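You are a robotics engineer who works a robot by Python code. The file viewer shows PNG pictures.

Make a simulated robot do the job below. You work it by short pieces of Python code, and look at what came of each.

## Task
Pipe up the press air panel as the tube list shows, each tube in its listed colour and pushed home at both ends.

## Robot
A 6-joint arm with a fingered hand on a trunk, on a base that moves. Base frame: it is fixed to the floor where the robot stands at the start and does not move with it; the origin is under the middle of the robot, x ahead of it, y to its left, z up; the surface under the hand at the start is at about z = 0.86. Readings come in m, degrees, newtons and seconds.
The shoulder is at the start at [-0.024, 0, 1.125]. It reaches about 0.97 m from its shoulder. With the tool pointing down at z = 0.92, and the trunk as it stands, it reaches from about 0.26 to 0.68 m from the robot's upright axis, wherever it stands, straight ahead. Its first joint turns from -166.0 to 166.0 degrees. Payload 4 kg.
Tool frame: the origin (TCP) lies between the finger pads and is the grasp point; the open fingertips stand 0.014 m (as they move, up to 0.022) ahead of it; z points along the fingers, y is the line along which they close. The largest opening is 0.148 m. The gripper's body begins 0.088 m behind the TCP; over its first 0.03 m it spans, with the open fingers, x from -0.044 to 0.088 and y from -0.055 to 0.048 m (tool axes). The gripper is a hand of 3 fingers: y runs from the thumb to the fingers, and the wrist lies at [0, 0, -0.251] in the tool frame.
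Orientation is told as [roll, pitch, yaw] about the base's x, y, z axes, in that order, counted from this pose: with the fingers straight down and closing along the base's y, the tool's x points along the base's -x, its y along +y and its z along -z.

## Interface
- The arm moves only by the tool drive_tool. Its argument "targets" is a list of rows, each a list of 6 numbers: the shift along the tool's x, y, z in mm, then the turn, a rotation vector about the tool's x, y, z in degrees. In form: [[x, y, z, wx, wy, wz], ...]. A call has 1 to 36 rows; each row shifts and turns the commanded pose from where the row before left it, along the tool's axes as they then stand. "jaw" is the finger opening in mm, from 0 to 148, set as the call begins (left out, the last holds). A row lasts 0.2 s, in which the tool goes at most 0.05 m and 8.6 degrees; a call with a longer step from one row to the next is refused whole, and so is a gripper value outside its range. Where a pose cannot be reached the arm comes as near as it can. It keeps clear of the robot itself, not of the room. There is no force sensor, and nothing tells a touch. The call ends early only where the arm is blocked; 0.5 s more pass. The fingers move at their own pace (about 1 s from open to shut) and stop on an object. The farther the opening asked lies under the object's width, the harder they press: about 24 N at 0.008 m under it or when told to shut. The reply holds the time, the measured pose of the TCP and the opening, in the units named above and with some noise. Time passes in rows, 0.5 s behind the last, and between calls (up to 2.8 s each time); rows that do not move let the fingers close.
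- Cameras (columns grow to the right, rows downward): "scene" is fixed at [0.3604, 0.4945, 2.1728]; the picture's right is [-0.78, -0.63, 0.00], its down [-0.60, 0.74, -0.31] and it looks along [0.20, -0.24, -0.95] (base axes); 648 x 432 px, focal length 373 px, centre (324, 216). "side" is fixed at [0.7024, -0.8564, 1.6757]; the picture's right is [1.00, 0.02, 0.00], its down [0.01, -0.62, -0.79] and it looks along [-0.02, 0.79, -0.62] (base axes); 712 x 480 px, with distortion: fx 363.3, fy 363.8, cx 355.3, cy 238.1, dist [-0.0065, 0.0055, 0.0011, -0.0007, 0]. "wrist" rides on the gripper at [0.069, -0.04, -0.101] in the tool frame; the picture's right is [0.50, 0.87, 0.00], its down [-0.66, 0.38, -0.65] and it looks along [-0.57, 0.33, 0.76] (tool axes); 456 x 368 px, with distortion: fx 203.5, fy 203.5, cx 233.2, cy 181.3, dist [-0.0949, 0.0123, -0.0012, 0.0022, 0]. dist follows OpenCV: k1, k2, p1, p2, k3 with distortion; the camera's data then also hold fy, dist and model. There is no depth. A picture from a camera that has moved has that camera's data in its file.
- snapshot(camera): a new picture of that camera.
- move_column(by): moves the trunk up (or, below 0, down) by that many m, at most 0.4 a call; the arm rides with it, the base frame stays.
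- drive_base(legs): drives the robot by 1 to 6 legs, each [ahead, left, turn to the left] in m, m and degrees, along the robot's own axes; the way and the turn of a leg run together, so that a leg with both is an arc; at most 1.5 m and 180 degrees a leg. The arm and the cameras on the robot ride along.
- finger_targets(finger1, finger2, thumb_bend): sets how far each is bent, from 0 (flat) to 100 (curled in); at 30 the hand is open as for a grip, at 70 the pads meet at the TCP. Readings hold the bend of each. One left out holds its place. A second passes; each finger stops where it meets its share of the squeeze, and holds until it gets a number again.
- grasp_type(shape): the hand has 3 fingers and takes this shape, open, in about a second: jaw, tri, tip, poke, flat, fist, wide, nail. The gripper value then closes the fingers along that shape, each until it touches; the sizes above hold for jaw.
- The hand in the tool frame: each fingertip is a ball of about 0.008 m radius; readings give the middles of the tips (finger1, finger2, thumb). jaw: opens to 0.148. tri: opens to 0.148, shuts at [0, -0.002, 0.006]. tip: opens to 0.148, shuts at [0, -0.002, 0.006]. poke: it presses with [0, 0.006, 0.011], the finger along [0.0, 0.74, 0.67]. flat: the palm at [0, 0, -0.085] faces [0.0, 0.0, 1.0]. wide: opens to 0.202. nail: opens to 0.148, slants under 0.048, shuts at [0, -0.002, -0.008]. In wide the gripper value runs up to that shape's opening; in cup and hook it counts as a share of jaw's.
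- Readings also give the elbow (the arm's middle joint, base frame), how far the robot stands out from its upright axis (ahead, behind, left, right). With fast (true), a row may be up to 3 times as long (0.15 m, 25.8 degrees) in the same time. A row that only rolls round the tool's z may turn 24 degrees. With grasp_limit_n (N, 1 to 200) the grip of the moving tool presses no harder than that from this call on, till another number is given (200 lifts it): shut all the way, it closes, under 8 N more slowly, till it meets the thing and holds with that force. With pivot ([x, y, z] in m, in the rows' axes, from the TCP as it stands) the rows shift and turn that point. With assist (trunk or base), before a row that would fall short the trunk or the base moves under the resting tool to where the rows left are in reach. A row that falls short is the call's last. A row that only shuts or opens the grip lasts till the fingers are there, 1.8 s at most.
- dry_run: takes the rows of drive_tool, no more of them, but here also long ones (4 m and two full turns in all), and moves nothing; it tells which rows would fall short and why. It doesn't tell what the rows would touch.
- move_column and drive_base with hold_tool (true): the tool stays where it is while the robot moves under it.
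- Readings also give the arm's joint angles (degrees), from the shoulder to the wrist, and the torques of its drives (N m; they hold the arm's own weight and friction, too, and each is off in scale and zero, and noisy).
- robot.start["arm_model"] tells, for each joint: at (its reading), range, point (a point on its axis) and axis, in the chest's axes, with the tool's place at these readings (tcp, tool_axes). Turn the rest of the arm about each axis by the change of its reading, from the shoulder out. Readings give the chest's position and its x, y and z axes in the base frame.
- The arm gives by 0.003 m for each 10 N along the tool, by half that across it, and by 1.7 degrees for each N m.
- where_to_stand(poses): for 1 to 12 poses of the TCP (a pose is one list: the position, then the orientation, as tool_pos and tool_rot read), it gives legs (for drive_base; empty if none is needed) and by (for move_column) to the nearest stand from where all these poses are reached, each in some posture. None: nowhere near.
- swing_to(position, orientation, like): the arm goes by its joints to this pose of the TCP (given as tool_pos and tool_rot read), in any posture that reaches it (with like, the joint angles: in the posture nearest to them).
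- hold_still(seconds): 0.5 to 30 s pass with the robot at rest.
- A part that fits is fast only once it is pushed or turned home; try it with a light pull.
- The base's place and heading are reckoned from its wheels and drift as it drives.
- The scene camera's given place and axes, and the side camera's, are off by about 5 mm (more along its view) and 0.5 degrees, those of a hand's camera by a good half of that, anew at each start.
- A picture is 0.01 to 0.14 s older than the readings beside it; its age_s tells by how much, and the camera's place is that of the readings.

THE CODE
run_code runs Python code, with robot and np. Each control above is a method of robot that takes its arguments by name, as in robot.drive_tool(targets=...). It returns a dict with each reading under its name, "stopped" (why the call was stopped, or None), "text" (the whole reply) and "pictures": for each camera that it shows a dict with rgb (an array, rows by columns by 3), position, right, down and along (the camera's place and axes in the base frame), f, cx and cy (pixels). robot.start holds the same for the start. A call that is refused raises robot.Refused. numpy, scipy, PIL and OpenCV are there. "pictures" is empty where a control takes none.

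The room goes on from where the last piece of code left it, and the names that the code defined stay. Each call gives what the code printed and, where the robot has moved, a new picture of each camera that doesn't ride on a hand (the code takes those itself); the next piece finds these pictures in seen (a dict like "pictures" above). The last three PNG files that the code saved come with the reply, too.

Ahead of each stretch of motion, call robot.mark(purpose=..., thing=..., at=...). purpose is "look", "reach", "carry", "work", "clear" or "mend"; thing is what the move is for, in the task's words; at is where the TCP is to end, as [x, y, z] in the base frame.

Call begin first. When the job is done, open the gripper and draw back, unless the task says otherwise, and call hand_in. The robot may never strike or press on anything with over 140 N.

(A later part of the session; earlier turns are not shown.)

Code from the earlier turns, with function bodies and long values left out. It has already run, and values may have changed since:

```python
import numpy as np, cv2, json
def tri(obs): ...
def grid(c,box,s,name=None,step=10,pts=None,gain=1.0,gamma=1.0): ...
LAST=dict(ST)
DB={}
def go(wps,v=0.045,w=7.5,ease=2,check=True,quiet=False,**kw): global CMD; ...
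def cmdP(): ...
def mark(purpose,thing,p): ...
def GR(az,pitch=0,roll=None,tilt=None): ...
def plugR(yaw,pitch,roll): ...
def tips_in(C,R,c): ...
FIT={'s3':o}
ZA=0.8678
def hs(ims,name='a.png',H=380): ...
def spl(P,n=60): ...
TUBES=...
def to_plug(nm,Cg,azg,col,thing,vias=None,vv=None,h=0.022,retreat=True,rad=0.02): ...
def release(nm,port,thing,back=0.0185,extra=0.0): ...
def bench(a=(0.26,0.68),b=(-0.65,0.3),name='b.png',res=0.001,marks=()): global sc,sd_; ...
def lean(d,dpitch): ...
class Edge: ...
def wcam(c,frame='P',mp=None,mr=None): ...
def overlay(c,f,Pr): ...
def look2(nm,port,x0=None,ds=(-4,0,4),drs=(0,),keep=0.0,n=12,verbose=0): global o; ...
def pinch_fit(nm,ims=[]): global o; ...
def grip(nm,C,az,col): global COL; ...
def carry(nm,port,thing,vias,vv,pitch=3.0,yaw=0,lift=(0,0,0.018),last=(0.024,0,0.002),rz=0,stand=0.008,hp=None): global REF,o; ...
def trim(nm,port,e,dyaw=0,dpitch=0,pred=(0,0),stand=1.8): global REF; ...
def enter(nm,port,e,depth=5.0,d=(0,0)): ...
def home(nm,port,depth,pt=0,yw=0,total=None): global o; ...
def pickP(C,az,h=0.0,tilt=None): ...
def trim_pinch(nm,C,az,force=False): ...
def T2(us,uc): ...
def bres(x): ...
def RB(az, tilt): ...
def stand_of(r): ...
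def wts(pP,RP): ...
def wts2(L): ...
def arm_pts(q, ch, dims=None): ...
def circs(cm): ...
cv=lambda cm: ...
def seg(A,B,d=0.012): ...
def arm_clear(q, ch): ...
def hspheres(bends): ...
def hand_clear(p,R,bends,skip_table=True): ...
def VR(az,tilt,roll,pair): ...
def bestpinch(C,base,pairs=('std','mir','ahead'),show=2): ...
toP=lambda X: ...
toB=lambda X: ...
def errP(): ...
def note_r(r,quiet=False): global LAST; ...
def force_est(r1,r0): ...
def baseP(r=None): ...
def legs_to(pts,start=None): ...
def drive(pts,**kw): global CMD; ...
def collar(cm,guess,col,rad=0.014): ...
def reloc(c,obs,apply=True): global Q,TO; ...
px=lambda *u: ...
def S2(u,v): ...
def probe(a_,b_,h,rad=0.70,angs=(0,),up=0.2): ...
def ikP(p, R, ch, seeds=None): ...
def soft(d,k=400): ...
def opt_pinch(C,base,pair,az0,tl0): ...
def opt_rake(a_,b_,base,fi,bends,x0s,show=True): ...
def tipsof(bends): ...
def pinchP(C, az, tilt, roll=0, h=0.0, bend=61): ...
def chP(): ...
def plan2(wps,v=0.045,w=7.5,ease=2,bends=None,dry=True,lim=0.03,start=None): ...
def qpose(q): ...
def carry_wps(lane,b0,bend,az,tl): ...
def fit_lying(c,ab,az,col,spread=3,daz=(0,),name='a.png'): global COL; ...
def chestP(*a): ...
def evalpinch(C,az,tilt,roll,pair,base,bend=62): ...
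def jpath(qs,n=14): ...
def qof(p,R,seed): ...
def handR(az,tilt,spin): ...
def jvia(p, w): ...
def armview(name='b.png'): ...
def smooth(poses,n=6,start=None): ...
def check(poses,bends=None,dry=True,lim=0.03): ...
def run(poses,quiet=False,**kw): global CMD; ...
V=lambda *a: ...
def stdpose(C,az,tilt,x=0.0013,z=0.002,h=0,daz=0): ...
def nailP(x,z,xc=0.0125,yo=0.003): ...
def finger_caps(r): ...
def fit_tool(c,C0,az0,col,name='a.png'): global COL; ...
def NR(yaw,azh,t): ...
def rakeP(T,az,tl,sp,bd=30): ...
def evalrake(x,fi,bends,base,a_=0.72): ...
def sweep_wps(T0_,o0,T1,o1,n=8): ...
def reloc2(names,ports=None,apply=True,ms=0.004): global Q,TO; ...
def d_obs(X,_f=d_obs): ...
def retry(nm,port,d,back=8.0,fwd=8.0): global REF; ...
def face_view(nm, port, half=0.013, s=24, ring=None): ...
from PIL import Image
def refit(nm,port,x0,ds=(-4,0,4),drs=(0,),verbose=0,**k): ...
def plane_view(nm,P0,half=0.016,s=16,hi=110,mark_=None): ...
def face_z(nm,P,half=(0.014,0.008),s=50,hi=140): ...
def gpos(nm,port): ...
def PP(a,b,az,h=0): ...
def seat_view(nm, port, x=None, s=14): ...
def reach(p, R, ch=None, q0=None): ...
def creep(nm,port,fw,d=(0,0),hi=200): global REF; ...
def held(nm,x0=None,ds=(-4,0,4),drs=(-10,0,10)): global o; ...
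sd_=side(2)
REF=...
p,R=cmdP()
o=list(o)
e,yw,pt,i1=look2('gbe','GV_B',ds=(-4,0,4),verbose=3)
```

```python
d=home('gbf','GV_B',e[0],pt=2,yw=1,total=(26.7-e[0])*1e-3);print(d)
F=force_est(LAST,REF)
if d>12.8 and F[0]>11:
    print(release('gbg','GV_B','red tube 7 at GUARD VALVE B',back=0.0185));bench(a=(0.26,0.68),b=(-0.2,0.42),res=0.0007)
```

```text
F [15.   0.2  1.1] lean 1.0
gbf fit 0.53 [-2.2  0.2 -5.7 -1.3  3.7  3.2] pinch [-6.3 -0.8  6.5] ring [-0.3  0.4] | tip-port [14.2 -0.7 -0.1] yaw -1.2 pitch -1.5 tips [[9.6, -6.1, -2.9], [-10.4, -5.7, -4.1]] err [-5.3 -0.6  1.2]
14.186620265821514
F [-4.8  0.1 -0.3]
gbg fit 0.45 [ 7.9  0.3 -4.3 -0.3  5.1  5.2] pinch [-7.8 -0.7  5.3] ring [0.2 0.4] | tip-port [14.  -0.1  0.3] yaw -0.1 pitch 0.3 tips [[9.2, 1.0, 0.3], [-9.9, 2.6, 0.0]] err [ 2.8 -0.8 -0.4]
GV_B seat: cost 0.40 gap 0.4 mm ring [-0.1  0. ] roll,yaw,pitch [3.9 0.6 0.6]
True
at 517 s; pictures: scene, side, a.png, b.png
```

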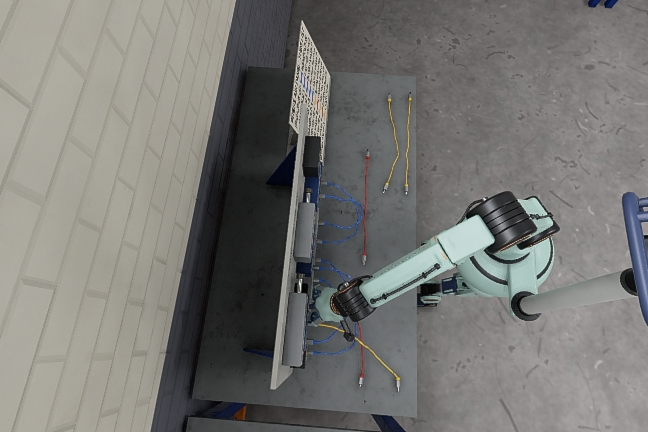

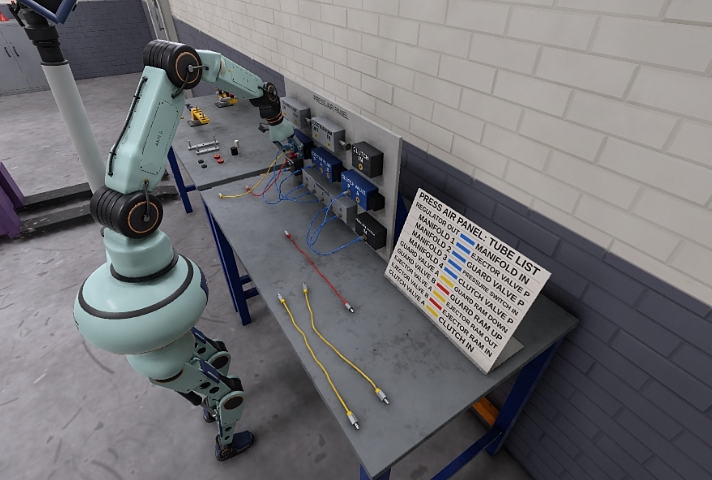

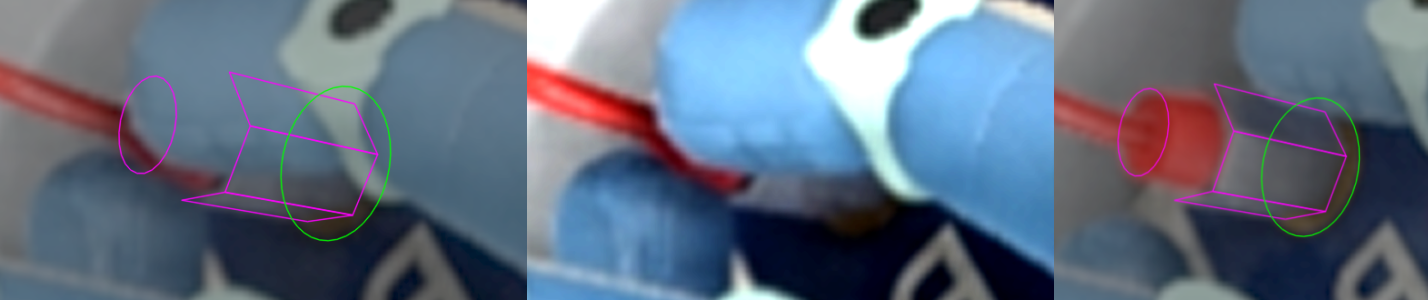

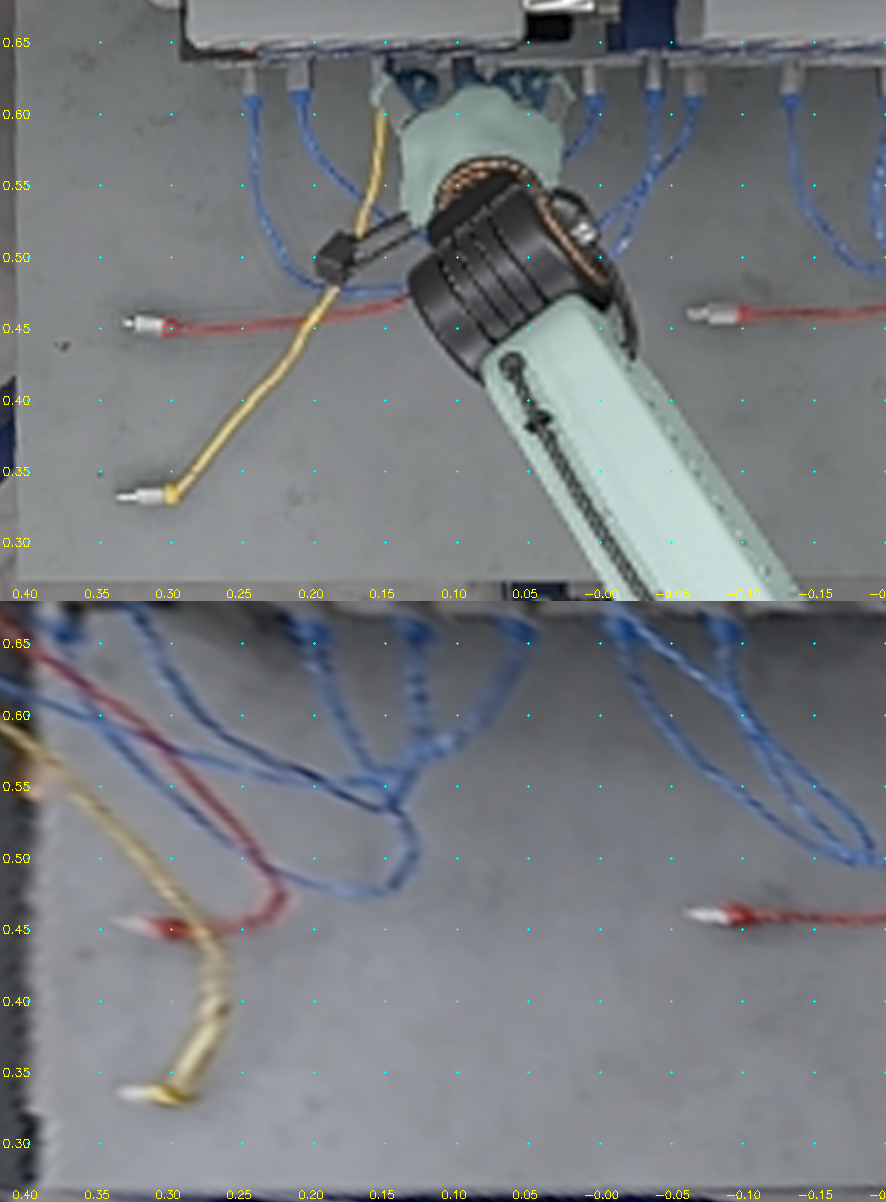

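```python
TUBES['y6']=spl([[0.603,0.159,1.062],[0.56,0.162,1.047],[0.50,0.178,0.99],[0.45,0.208,0.935],[0.39,0.25,0.89],[0.336,0.295,0.868]])
TUBES['r7']=spl([[0.603,0.111,1.062],[0.56,0.111,1.047],[0.50,0.118,0.99],[0.47,0.15,0.92],[0.455,0.21,0.875],[0.451,0.297,0.868]])
COL='yellow'
vias=[(V(0.49,0.14,1.105),GR(20)),(V(0.385,0.245,1.02),GR(65))]
res=to_plug('y2d',(0.3335,0.305),90,'yellow','yellow tube 6, other plug',vias=vias,vv=[0.04,0.045],h=0.02)
```

```text
tubes {'y6': (20, 16, 'finger'), 'r7': (26, 2, 'finger')} of 17
n 17 maxerr 0.0 qmin [ -49.   14.    0.   89.  -19.   15. -107.] qmax [-30.  39.   0. 117.  67.  42.  41.] dq [ 2.  5.  0.  7. 13.  5. 19.]
clear mm: {'finger-mid': (13, 0), 'hand-top': (23, 0), 'finger-table': (22, 16)}
t 521.1 stop None P [0.333  0.2939 0.8912] err [-0.5  1.4 -0.4] q [-48.9, 39.6, 0.0, 113.0, 68.4, 14.5, -107.9]
y2d lie [331.7 302.4 868.  145.8  -3.9  29.7] cost 1.23 tips [[19.9, 6.9, 22.6], [-15.8, -17.1, 23.0]] err [ 0.   1.9 -0.8]
at 521 s; pictures: scene, side, a.png
```

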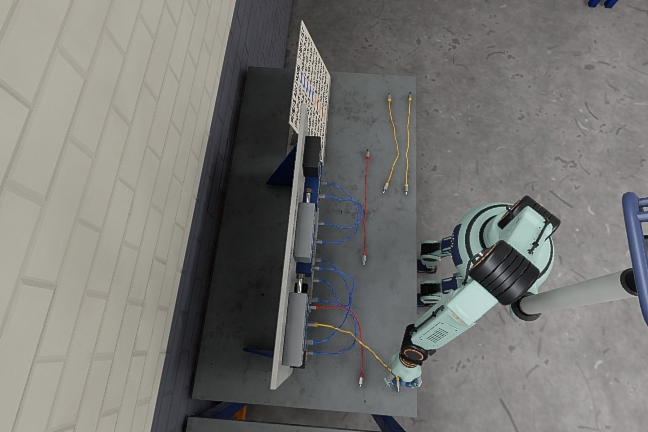

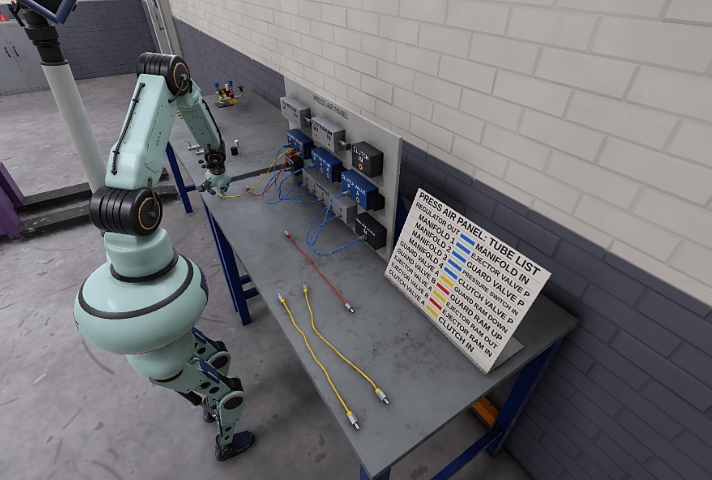

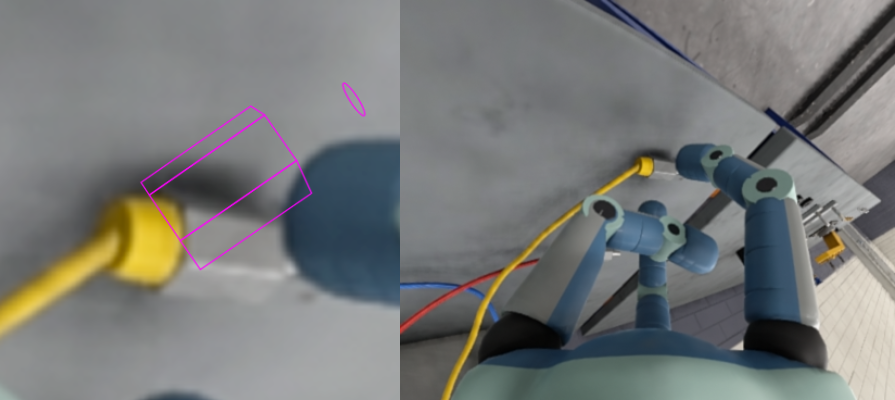

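```python
x,im=fit_lying(DB['y2d'],(0.3335,0.303),90,'yellow',spread=2,daz=(-4,4));LIE=x;C=V(x[0]/1e3,x[1]/1e3,ZA);az=x[3]
print(tips_in(C,plugR(az,0,0),DB['y2d']));hs([im],H=400)
```

```text
[335.3 302.9 867.7  93.9   1.6  39. ] 0.88
[335.4 303.1 867.5  94.5   1.9  39.3] 0.88
[335.4 302.9 867.7  93.8   1.3  38.3] 0.88
[[  6.7  23.4  22.6]
 [  3.6 -19.5  23. ]
 [  2.    1.8  69.9]]
at 521 s; pictures: a.png
```

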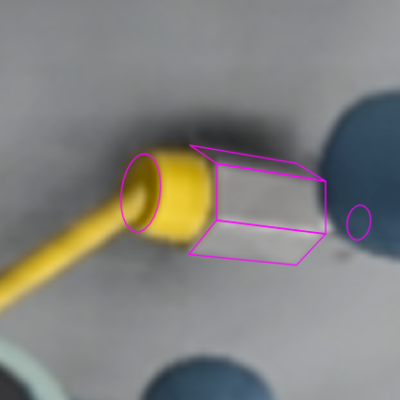

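```python
print(grip('y2e',C,az,'yellow'))
```

```text
y2e lie [334.9 302.4 867.6  92.4   0.5  39.7] cost 0.96 tips [[-0.6, 20.9, 3.1], [0.2, -22.1, 3.6]] err [ 0.6 -0.1 -0.2]
trim mm [-1.4  1.2  0. ] deg 1.5
pinch [[10.1, 1.0, -0.5], [-11.1, 1.4, 0.2]] [71.0, 71.0, 100.0] dz 0.1
  0.602 [ 6.6 -0.4 -4.3 -2.1  5.8 37.6]
  0.602 [ 6.3 -0.2 -4.1 -1.5  5.1 39.4]
  0.606 [ 6.6 -0.4 -4.3 -1.5  5.5 39. ]
pinch at [-7.1 -0.4  5.3] [ 6.5 -0.3 -4.3 -1.9  5.5 38.4]
True
at 523 s; pictures: scene, side, a.png
```

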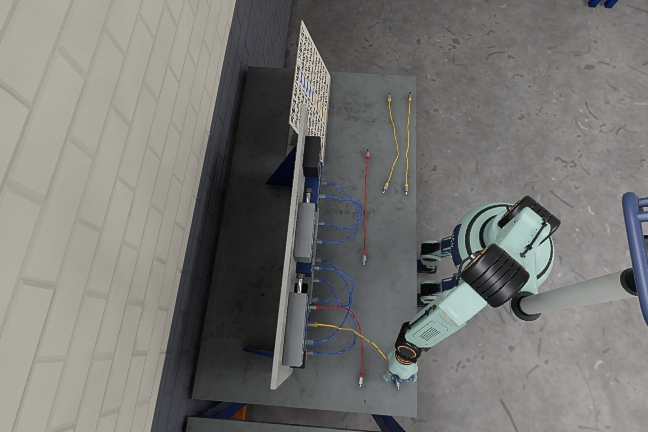

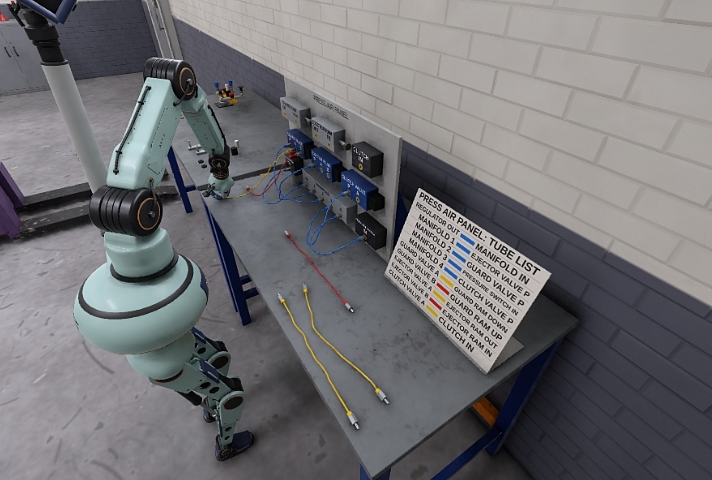

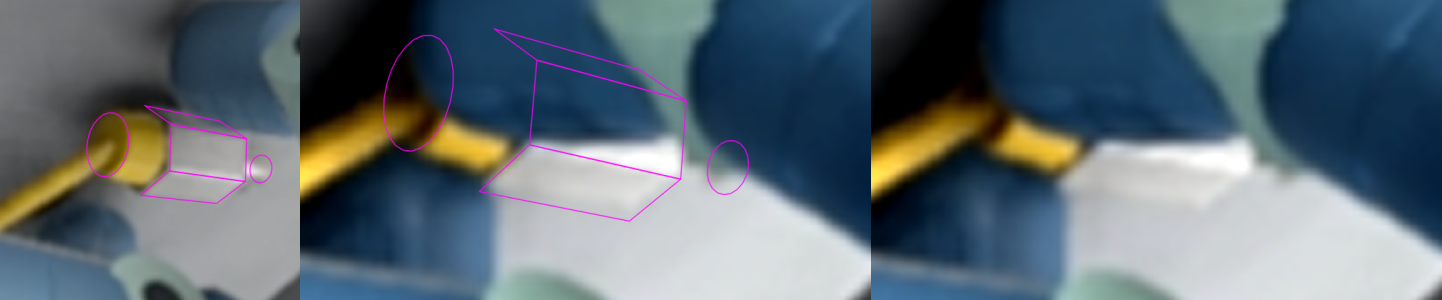

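```python
TUBES.pop('y6')
res=carry('gda','GR_DN','yellow tube 6 to GUARD RAM DOWN',[(V(0.375,0.275,0.965),GR(82)),(V(0.435,0.245,1.085),GR(58)),(V(0.505,0.175,1.178),GR(22))],[0.035,0.045,0.042],pitch=8,stand=0.010,lift=(0.008,-0.005,0.018),last=(0.026,-0.004,0),rz=3)
```

```text
tubes {} of 19
n 19 maxerr 0.0 qmin [ -47.   14.    0.   77.  -14.   16. -113.] qmax [-33.  42.   0. 113.  69.  60.  37.] dq [ 2.  4.  0.  5. 11.  5. 17.]
clear mm: {'finger-table': (6, 0), 'finger-top': (29, 18)}
t 527.5 stop None P [0.5814 0.1282 1.1861] err [ 0.  -1.5 -0.2] q [-33.0, 23.9, 0.0, 78.2, -13.9, 58.7, 37.3]
  0.556 [ 6.9 -0.4 -4.9 -2.5  3.3 31.7]
  0.560 [ 6.8 -0.3 -4.8 -2.1  3.8 32. ]
  0.562 [ 6.8 -0.1 -4.7 -1.5  4.1 37.4]
  0.567 [ 6.6  0.  -4.7 -0.6  4.8 42.6]
gda 0.56 [ 6.7 -0.1 -4.7 -1.4  4.3 34.7] sp 3.4 pinch [-7.4 -0.5  5.6] ring [ 0.6 -0.4] 60/53 | tip-ring [-8.1 -1.3 -2.7] u -2.8 v -1.0 yaw -1.3 pitch -1.9 | tips [[10.1, 1.0, -0.5], [-11.1, 1.4, 0.2]] err [-0.4 -0.6 -0.5]
gda M1 [1.4 2.3] vis 1.04 cost 0.07 con 18 dist 0.396
gda GR_UP [ 0.7 -0. ] vis 1.02 cost 0.39 con 92 dist 0.153
gda ER_OUT [-1.  -0.6] vis 1.03 cost 0.23 con 71 dist 0.271
at 528 s; pictures: scene, side, a.png
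```

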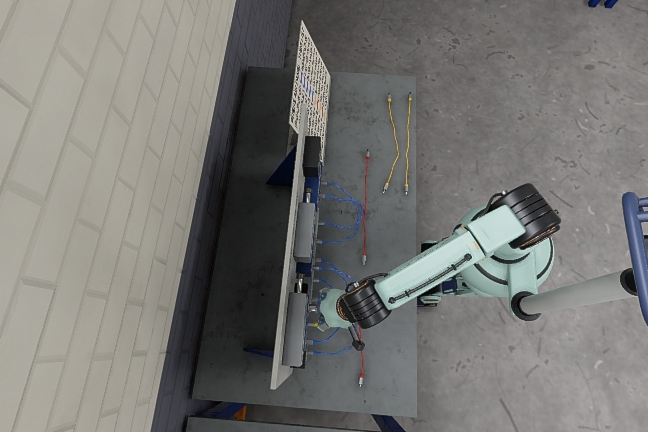

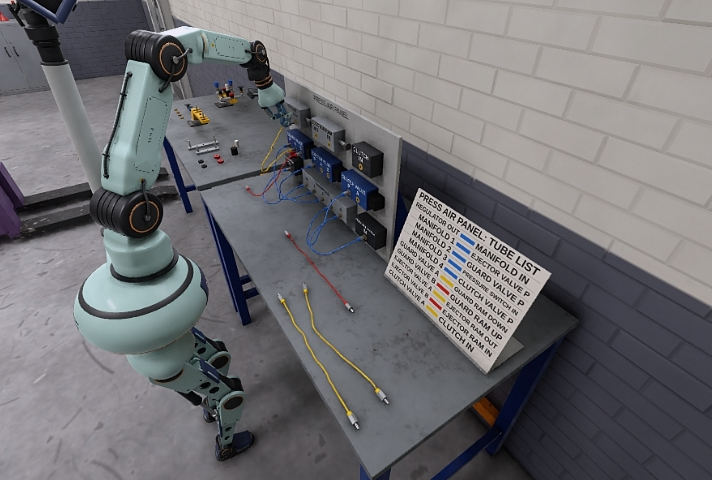

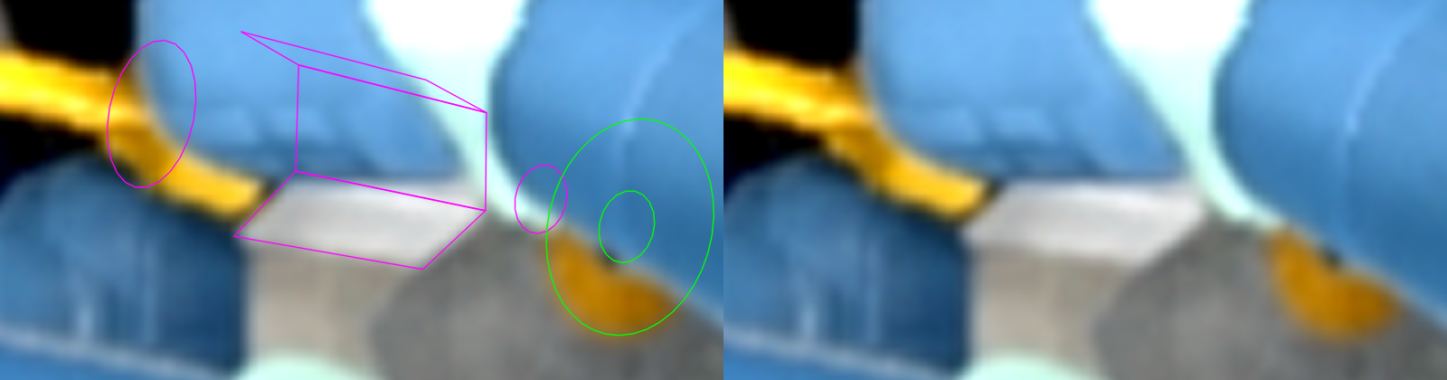

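```python
mark('work','yellow tube 6 into GUARD RAM DOWN',cmdP()[0]+[0.024,0,0])
e,yw,pt,i1=trim('gdb','GR_DN',res[0],1.0,2.0,pred=(0.2,0.0),stand=2.6)
Pr=gpos('gdb','GR_DN');J,I=face_z('gdb',Pr,hi=200);hs([i1,J],H=300)
```

```text
gdb 0.68 [ 6.4  0.2 -4.6  0.   4.5 38. ] sp 0.8 pinch [-7.2 -0.6  5.5] ring [ 0.9 -0.1] 63/44 | tip-ring [-2.2 -0.7 -1.3] u -1.4 v -0.4 yaw 0.2 pitch 0.1 | tips [[10.1, 1.0, -0.5], [-11.1, 1.4, 0.2]] err [-0.6 -0.8 -0.9]
  G-ring [-43.4  -1.4   4.2] u 2.0 v 4.0 TCP [ 586.76  128.88 1186.03]
at 529 s; pictures: scene, side, a.png
```

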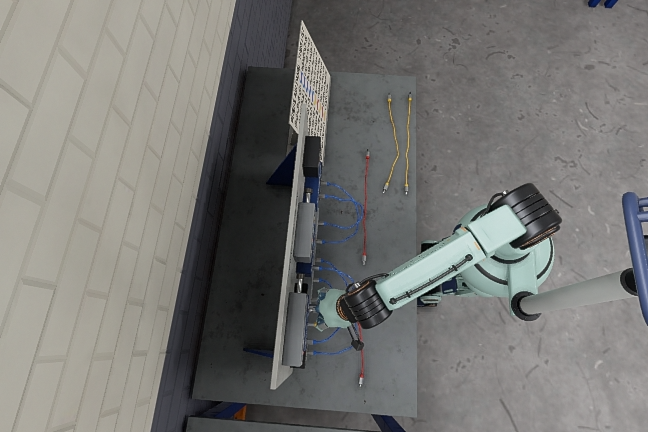

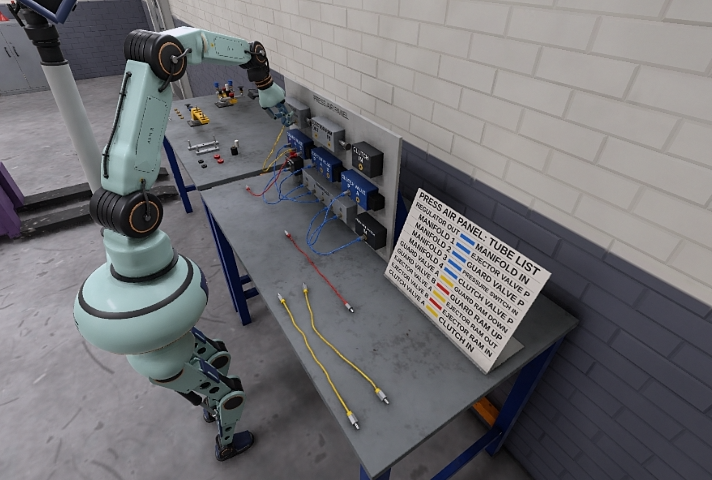

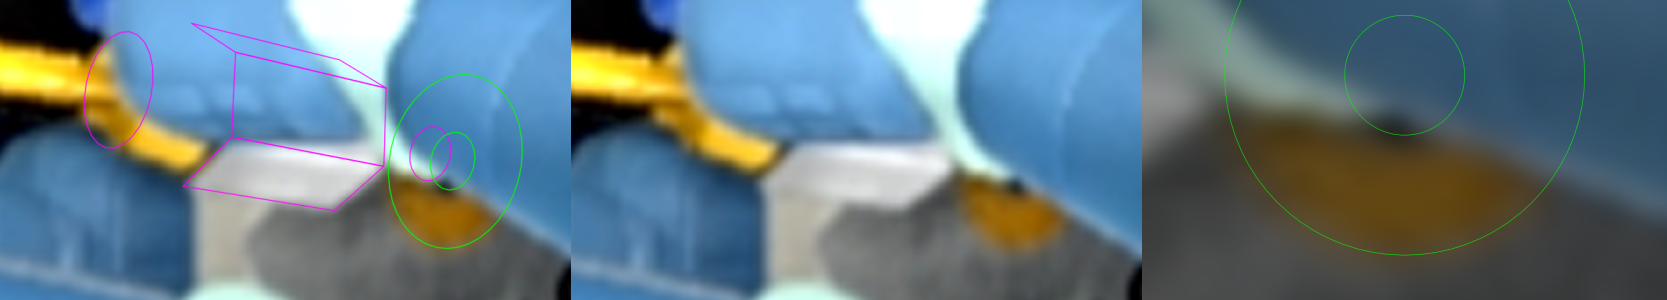

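```python
e=creep('gdc','GR_DN',1.5,(0.1,0.8))
```

```text
F [-0.1 -0.2  0.1]
gdc 0.71 [ 6.2  0.3 -4.4  1.1  5.5 44.9] sp 3.0 pinch [-6.9 -0.6  5.5] ring [ 0.8 -0.4] 59/37 | tip-ring [-1.   1.6  1.4] u 2.1 v -0.2 yaw 1.3 pitch 0.8 | tips [[10.1, 1.0, -0.5], [-11.1, 1.4, 0.2]] err [-0.6  0.4  0. ]
  G-ring [-41.9   0.    6.3] u 4.5 v 4.4 TCP [ 588.22  130.23 1187.75]
at 529 s; pictures: scene, side, a.png
```

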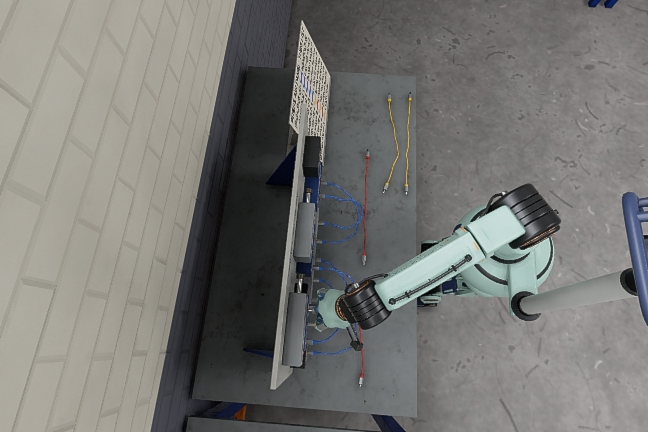

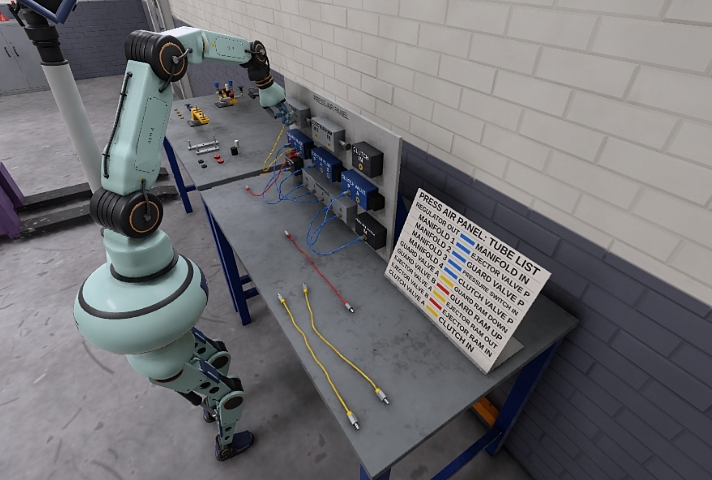

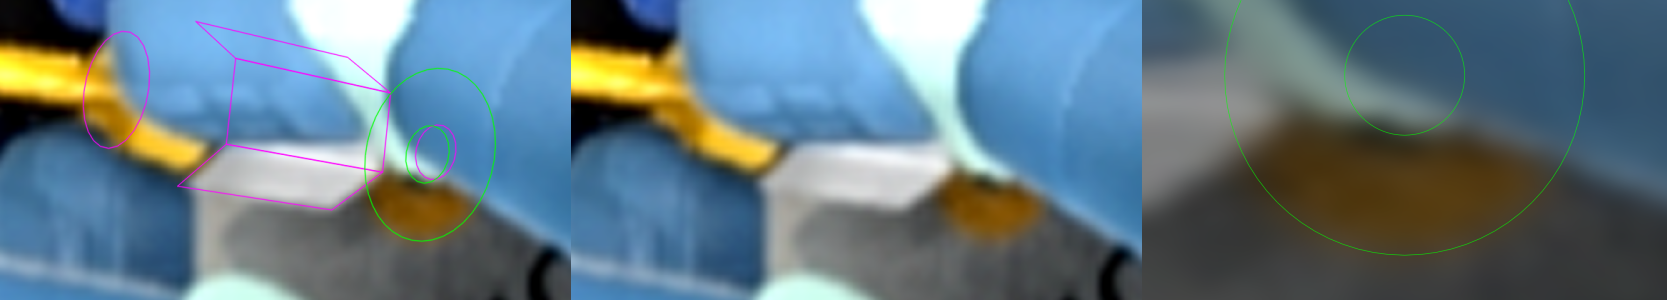

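```python
o=list(FIT['gdb']);p,R=cmdP();go([(p+V(0.2,-0.75,-0.75)*1e-3,R)],v=0.003,ease=1,quiet=True);REF=LAST
e,yw,pt,i1=look2('gdd','GR_DN',x0=np.array([6.6,0,-4.6,-0.8,4.6,37]),ds=(-3,0,3),keep=0.5,verbose=3);Pr=gpos('gdd','GR_DN');J,I=face_z('gdd',Pr,hi=200);hs([i1,J],H=300)
```

```text
0.674 [ 6.5 -0.  -4.6  0.8  5.2 45.4]
  0.691 [ 5.9  0.5 -4.1  1.1  5.2 46.1]
  0.716 [ 6.6  0.1 -4.6  2.3  7.2 38.8]
gdd 0.67 [ 6.2  0.2 -4.4  1.   5.2 45.8] sp 1.8 pinch [-7.  -0.6  5.5] ring [ 0.3 -0.1] 66/38 | tip-ring [ 0.2 -0.2 -0.4] u -0.4 v -0.1 yaw 0.9 pitch 0.4 | tips [[10.1, 1.0, -0.5], [-11.1, 1.4, 0.2]] err [ 0.3 -0.9 -0.5]
  G-ring [-40.8  -1.5   4.8] u 2.3 v 4.4 TCP [ 589.34  128.18 1186.52]
at 530 s; pictures: scene, side, a.png
```

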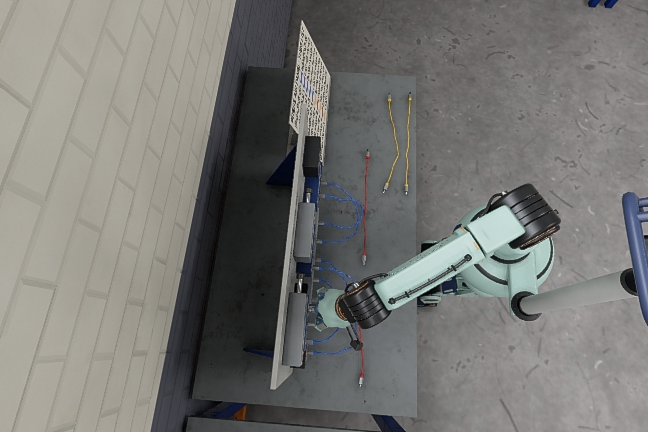

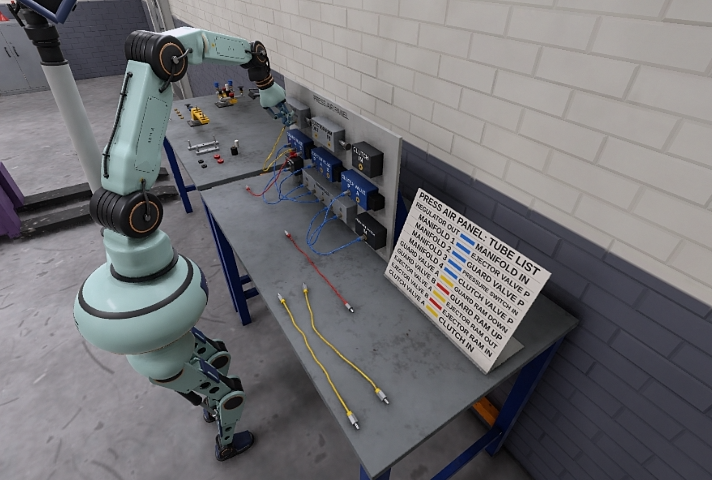

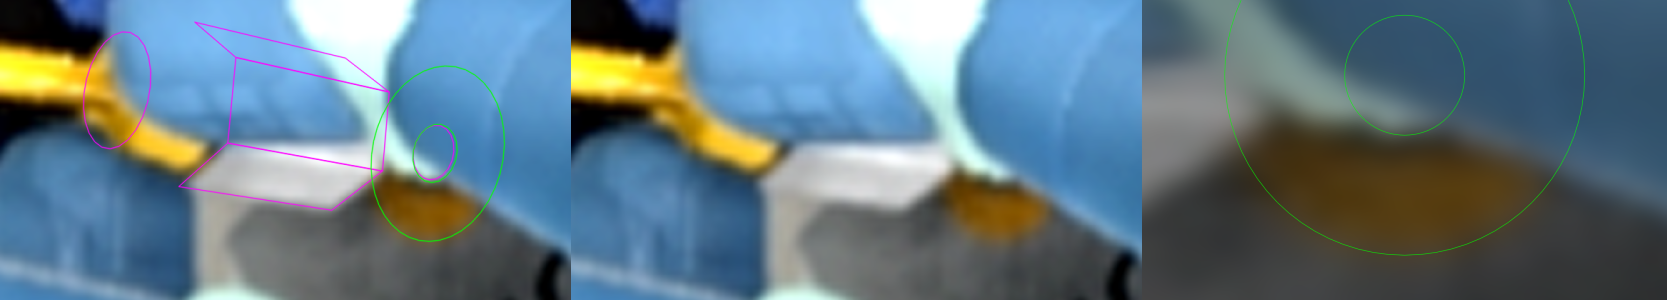

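```python
e,yw,pt,i1=enter('gde','GR_DN',e,depth=4.0);hs([i1],H=330);F=force_est(LAST,REF);gpos('gde','GR_DN')
if e[0]>2.8 and F[0]<5.5:
    d=home('gdf','GR_DN',e[0],pt=1,total=(26.8-e[0])*1e-3);print(d)
```

```text
F [ 1.8 -0.2  0.2]
gde 0.69 [ 5.6  0.1 -4.2  1.4  5.5 46.1] sp 0.7 pinch [-6.3 -0.6  4.8] ring [1.  0.1] 58/30 | tip-ring [2.8 0.6 0.6] u 0.8 v 0.0 yaw 2.1 pitch 1.2 | tips [[10.1, 1.0, -0.5], [-11.5, 1.0, 0.8]] err [-1.2 -0.1  0. ]
  G-ring [-37.5  -1.6   4.7] u 2.2 v 4.4 TCP [ 592.7   129.01 1187.01]
F [14.3 -0.7  1.7] lean 0.0
gdf fit 0.87 [-2.3  0.  -5.6  1.1  3.2 37.9] pinch [-5.3 -0.5  4.8] ring [-0.   0.1] | tip-port [14.   0.7 -0.6] yaw 1.8 pitch -1.3 tips [[10.0, -6.0, -1.5], [-11.2, -5.1, -1.9]] err [-5.9 -0.6  0.4]
14.047143132598695
at 532 s; pictures: scene, side, a.png
```

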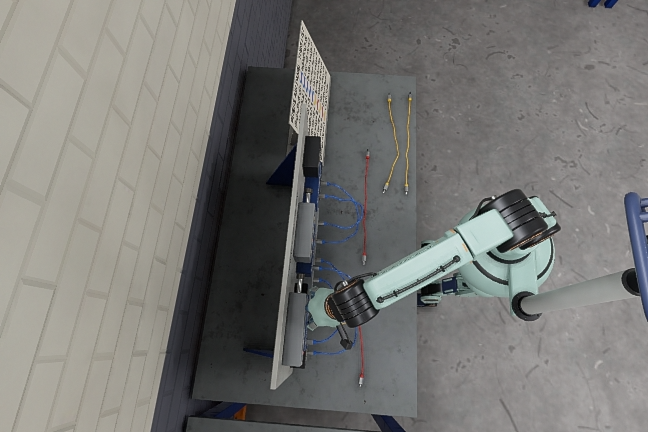

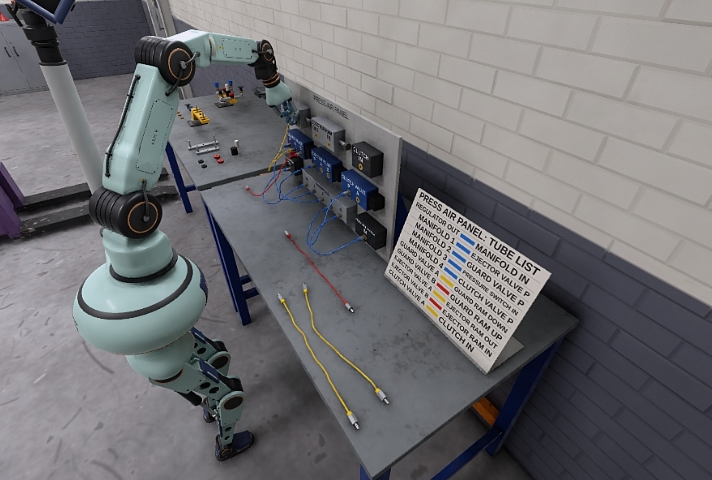

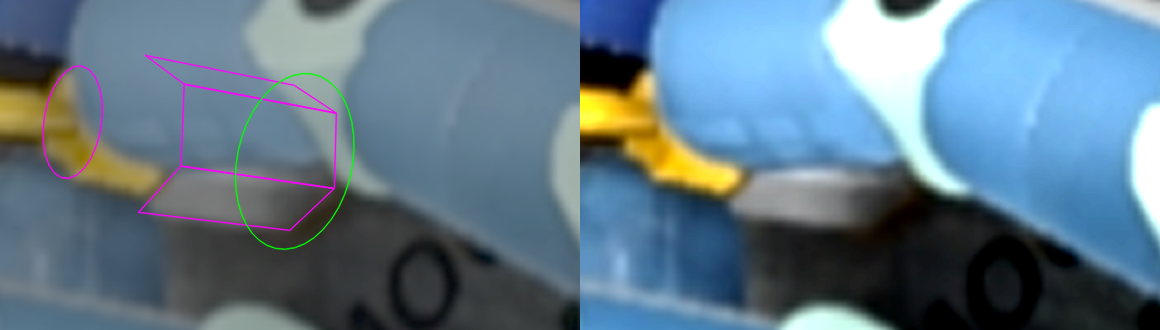

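```python
print(release('gdg','GR_DN','yellow tube 6 at GUARD RAM DOWN',back=0.0185))
bench(a=(0.26,0.68),b=(-0.2,0.42),res=0.0007)
Image.fromarray(np.hstack([cv2.resize(DB['gdgs']['rgb'],None,fx=2,fy=2,interpolation=cv2.INTER_CUBIC)[:700],grid(sd_,(230,90,330,230),5,None,0)[:700]])).save('c.png')
```

```text
F [-4.2 -1.4  0.8]
gdg fit 0.80 [ 8.5  0.7 -3.9  2.   4.6 41.9] pinch [-6.9 -0.2  5.3] ring [-2.9 -4.9] | tip-port [14.3  0.6 -0.2] yaw 2.7 pitch 0.4 tips [[10.2, 3.1, 0.4], [-9.6, 3.8, 0.3]] err [ 1.9 -2.  -1.4]
GR_DN seat: cost 0.67 gap 0.3 mm ring [0.9 0.1] roll,yaw,pitch [42.6  1.1 -1. ]
True
at 535 s; pictures: scene, side, a.png, b.png, c.png
```

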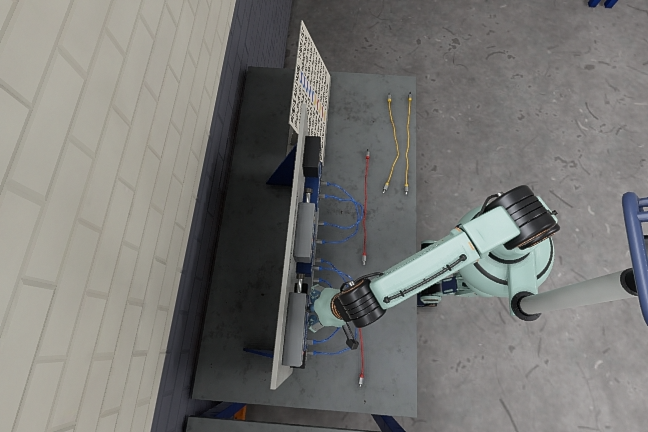

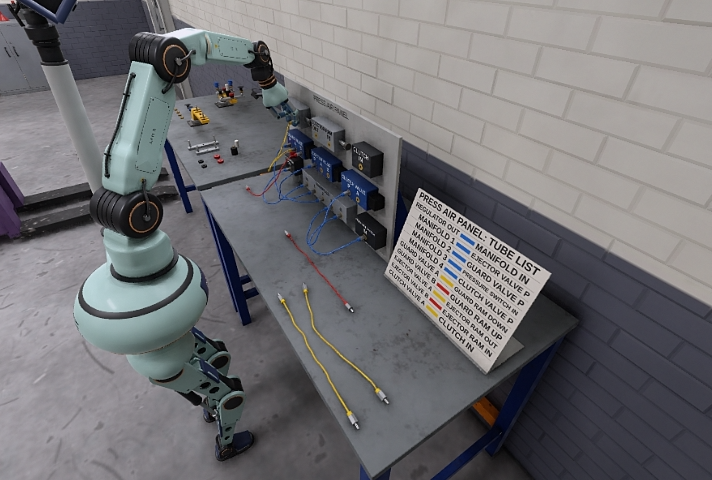

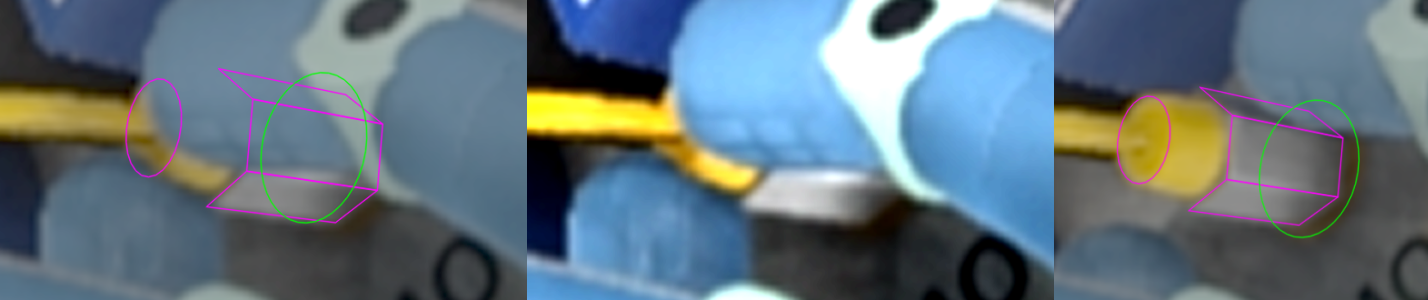

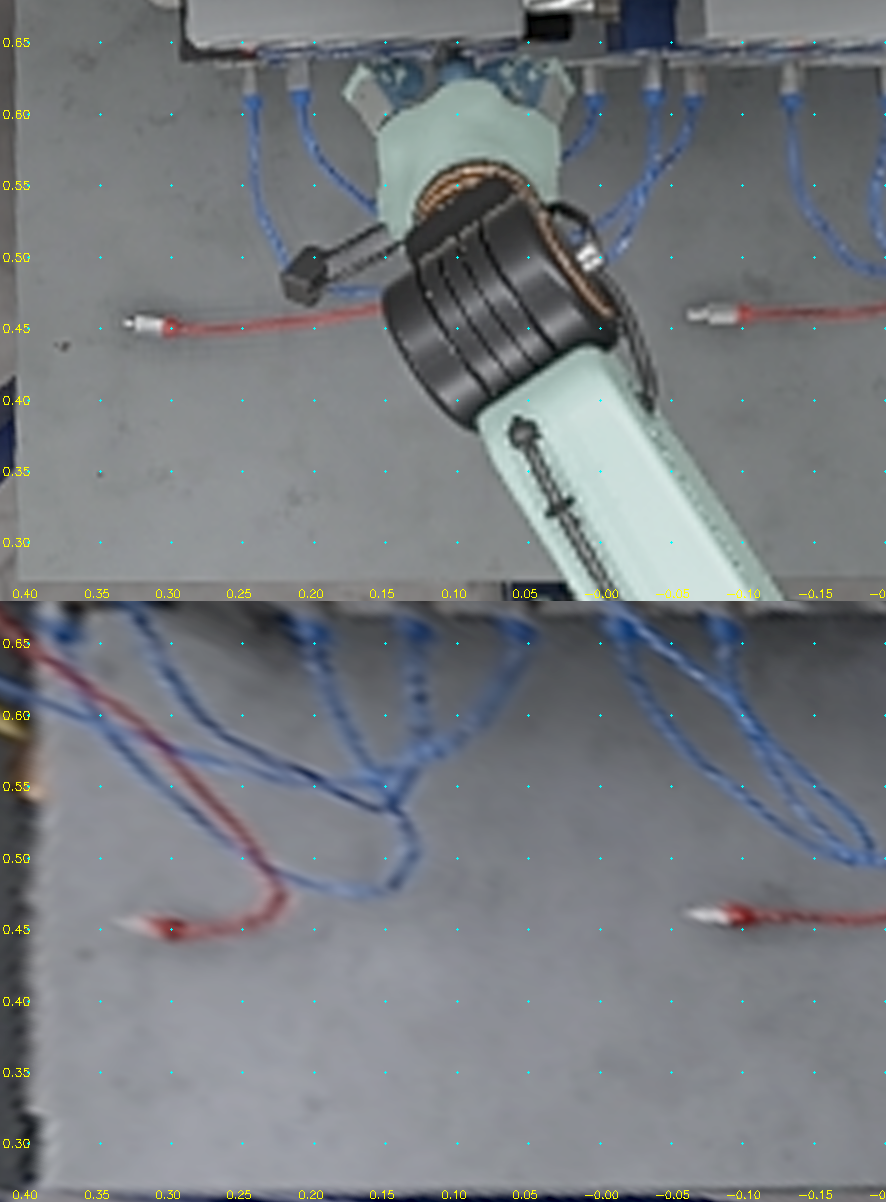

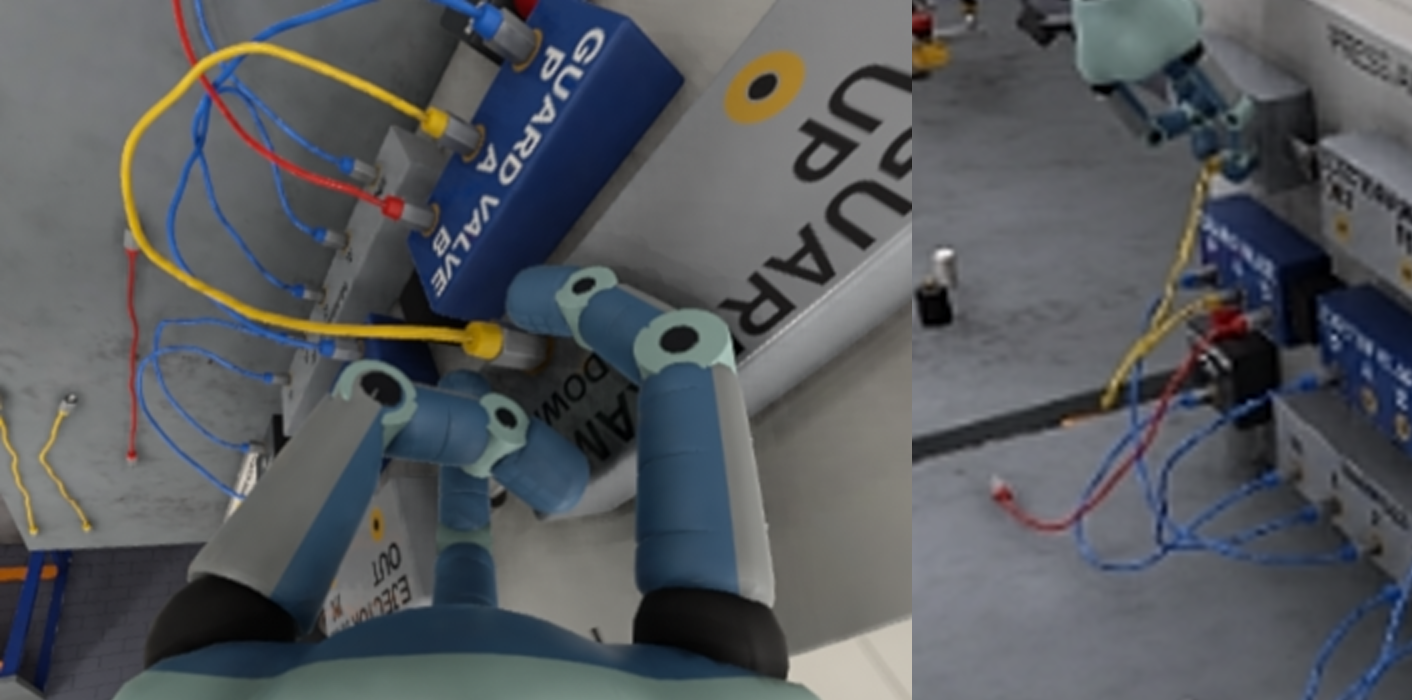

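```python
cw=wcam(DB['gdgs'])
sp=lambda x,y:(230+(x-912)/5,90+y/5)
for w_,s_ in(((125,25),sp(1110,400)),((100,35),sp(1108,402)),((68,65),sp(1125,365)),((65,110),sp(1160,322)),((130,157),sp(1190,240)),((170,40),sp(1150,335))):
    print(tri([(cw,w_),(sd_,s_)]))
```

```text
(array([0.5174, 0.1442, 1.0091]), [array([-7.9, -6.5]), array([ 2.2, -0.4])])
(array([0.5037, 0.1265, 1.0176]), [array([-2.8, -2.1]), array([ 0.7, -0.1])])
(array([0.499 , 0.1009, 1.0591]), [array([11.9,  7.5]), array([-2.8,  0.3])])
(array([0.5132, 0.0776, 1.097 ]), [array([22.6, 12.2]), array([-5. ,  0.8])])
(array([0.5558, 0.0846, 1.1453]), [array([11.8,  7.2]), array([-2.5,  1.3])])
(array([0.5583, 0.1567, 1.0487]), [array([-5.3, -4.7]), array([ 1.4, -0.5])])
at 535 s; pictures: none, as the robot has not moved
```

```python
TUBES['y6']=spl([[0.603,0.159,1.062],[0.558,0.157,1.045],[0.515,0.15,1.012],[0.495,0.13,1.018],[0.487,0.112,1.06],[0.505,0.105,1.105],[0.55,0.112,1.15],[0.603,0.129,1.182]])
COL='red'
vias=[(V(0.50,0.205,1.205),GR(25)),(V(0.44,0.295,1.06),GR(68))]
res=to_plug('r2e',(0.452,0.305),85,'red','red tube 7, other plug',vias=vias,vv=[0.042,0.048],h=0.02)
```

```text
tubes {'y6': (23, 2, 'finger'), 'r7': (23, 16, 'finger')} of 17
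n 17 maxerr 0.0 qmin [-45.  15.   0.  76. -15.  22. -84.] qmax [-33.  46.   0. 100.  43.  60.  36.] dq [ 3.  5.  0.  5.  8.  4. 14.]
clear mm: {'finger-top': (13, 0), 'finger-table': (23, 16)}
t 538.7 stop None P [0.4523 0.2923 0.8927] err [ 1.4 -0.3  1.1] q [-40.3, 45.9, 0.0, 95.8, 42.1, 22.3, -83.4]
r2e lie [453.1 303.6 867.6  83.3   2.7 -14.9] cost 0.46 tips [[1.9, 20.5, 24.5], [3.6, -23.1, 25.4]] err [2.6 0.4 1. ]
at 539 s; pictures: scene, side, a.png
```

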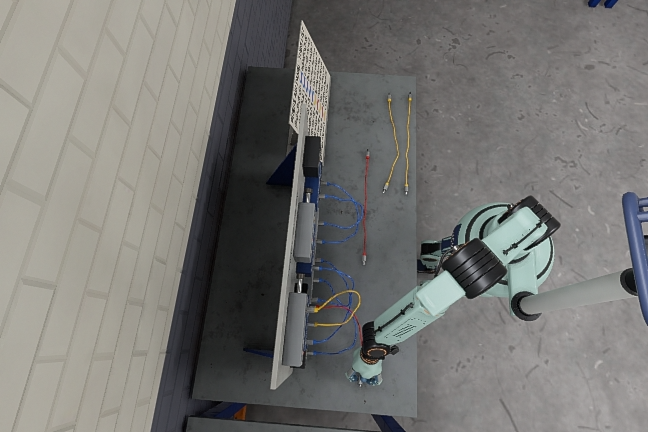

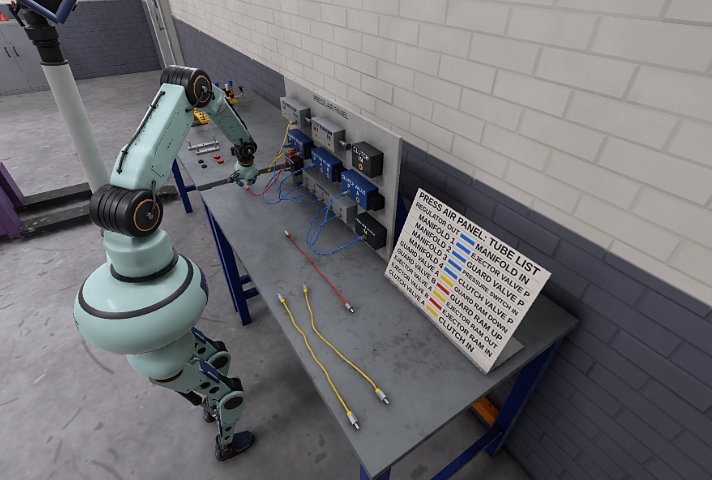

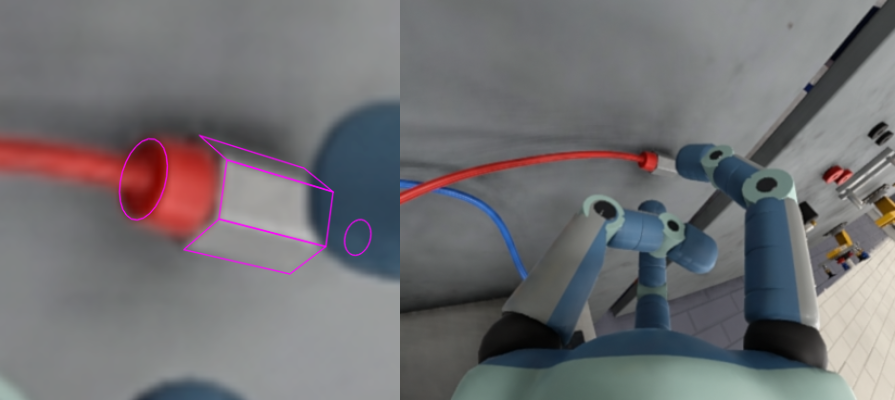

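```python
print(grip('r2f',*res,'red'))
```

```text
r2f lie [453.6 303.3 867.5  81.5   0.4 -15.6] cost 0.51 tips [[-1.2, 22.4, 3.9], [0.7, -21.1, 4.8]] err [ 2.1 -0.9  0.4]
trim mm [0.3 0.8 0. ] deg 1.7
r2f2 lie [454.  304.3 867.7  81.9   0.7 -16.2] cost 0.52 tips [[-0.6, 22.9, 3.5], [-0.5, -20.7, 4.4]] err [ 1.5 -0.6  0.1]
not placed [-0.55  1.1   3.95]
False
at 540 s; pictures: scene, side, a.png
```

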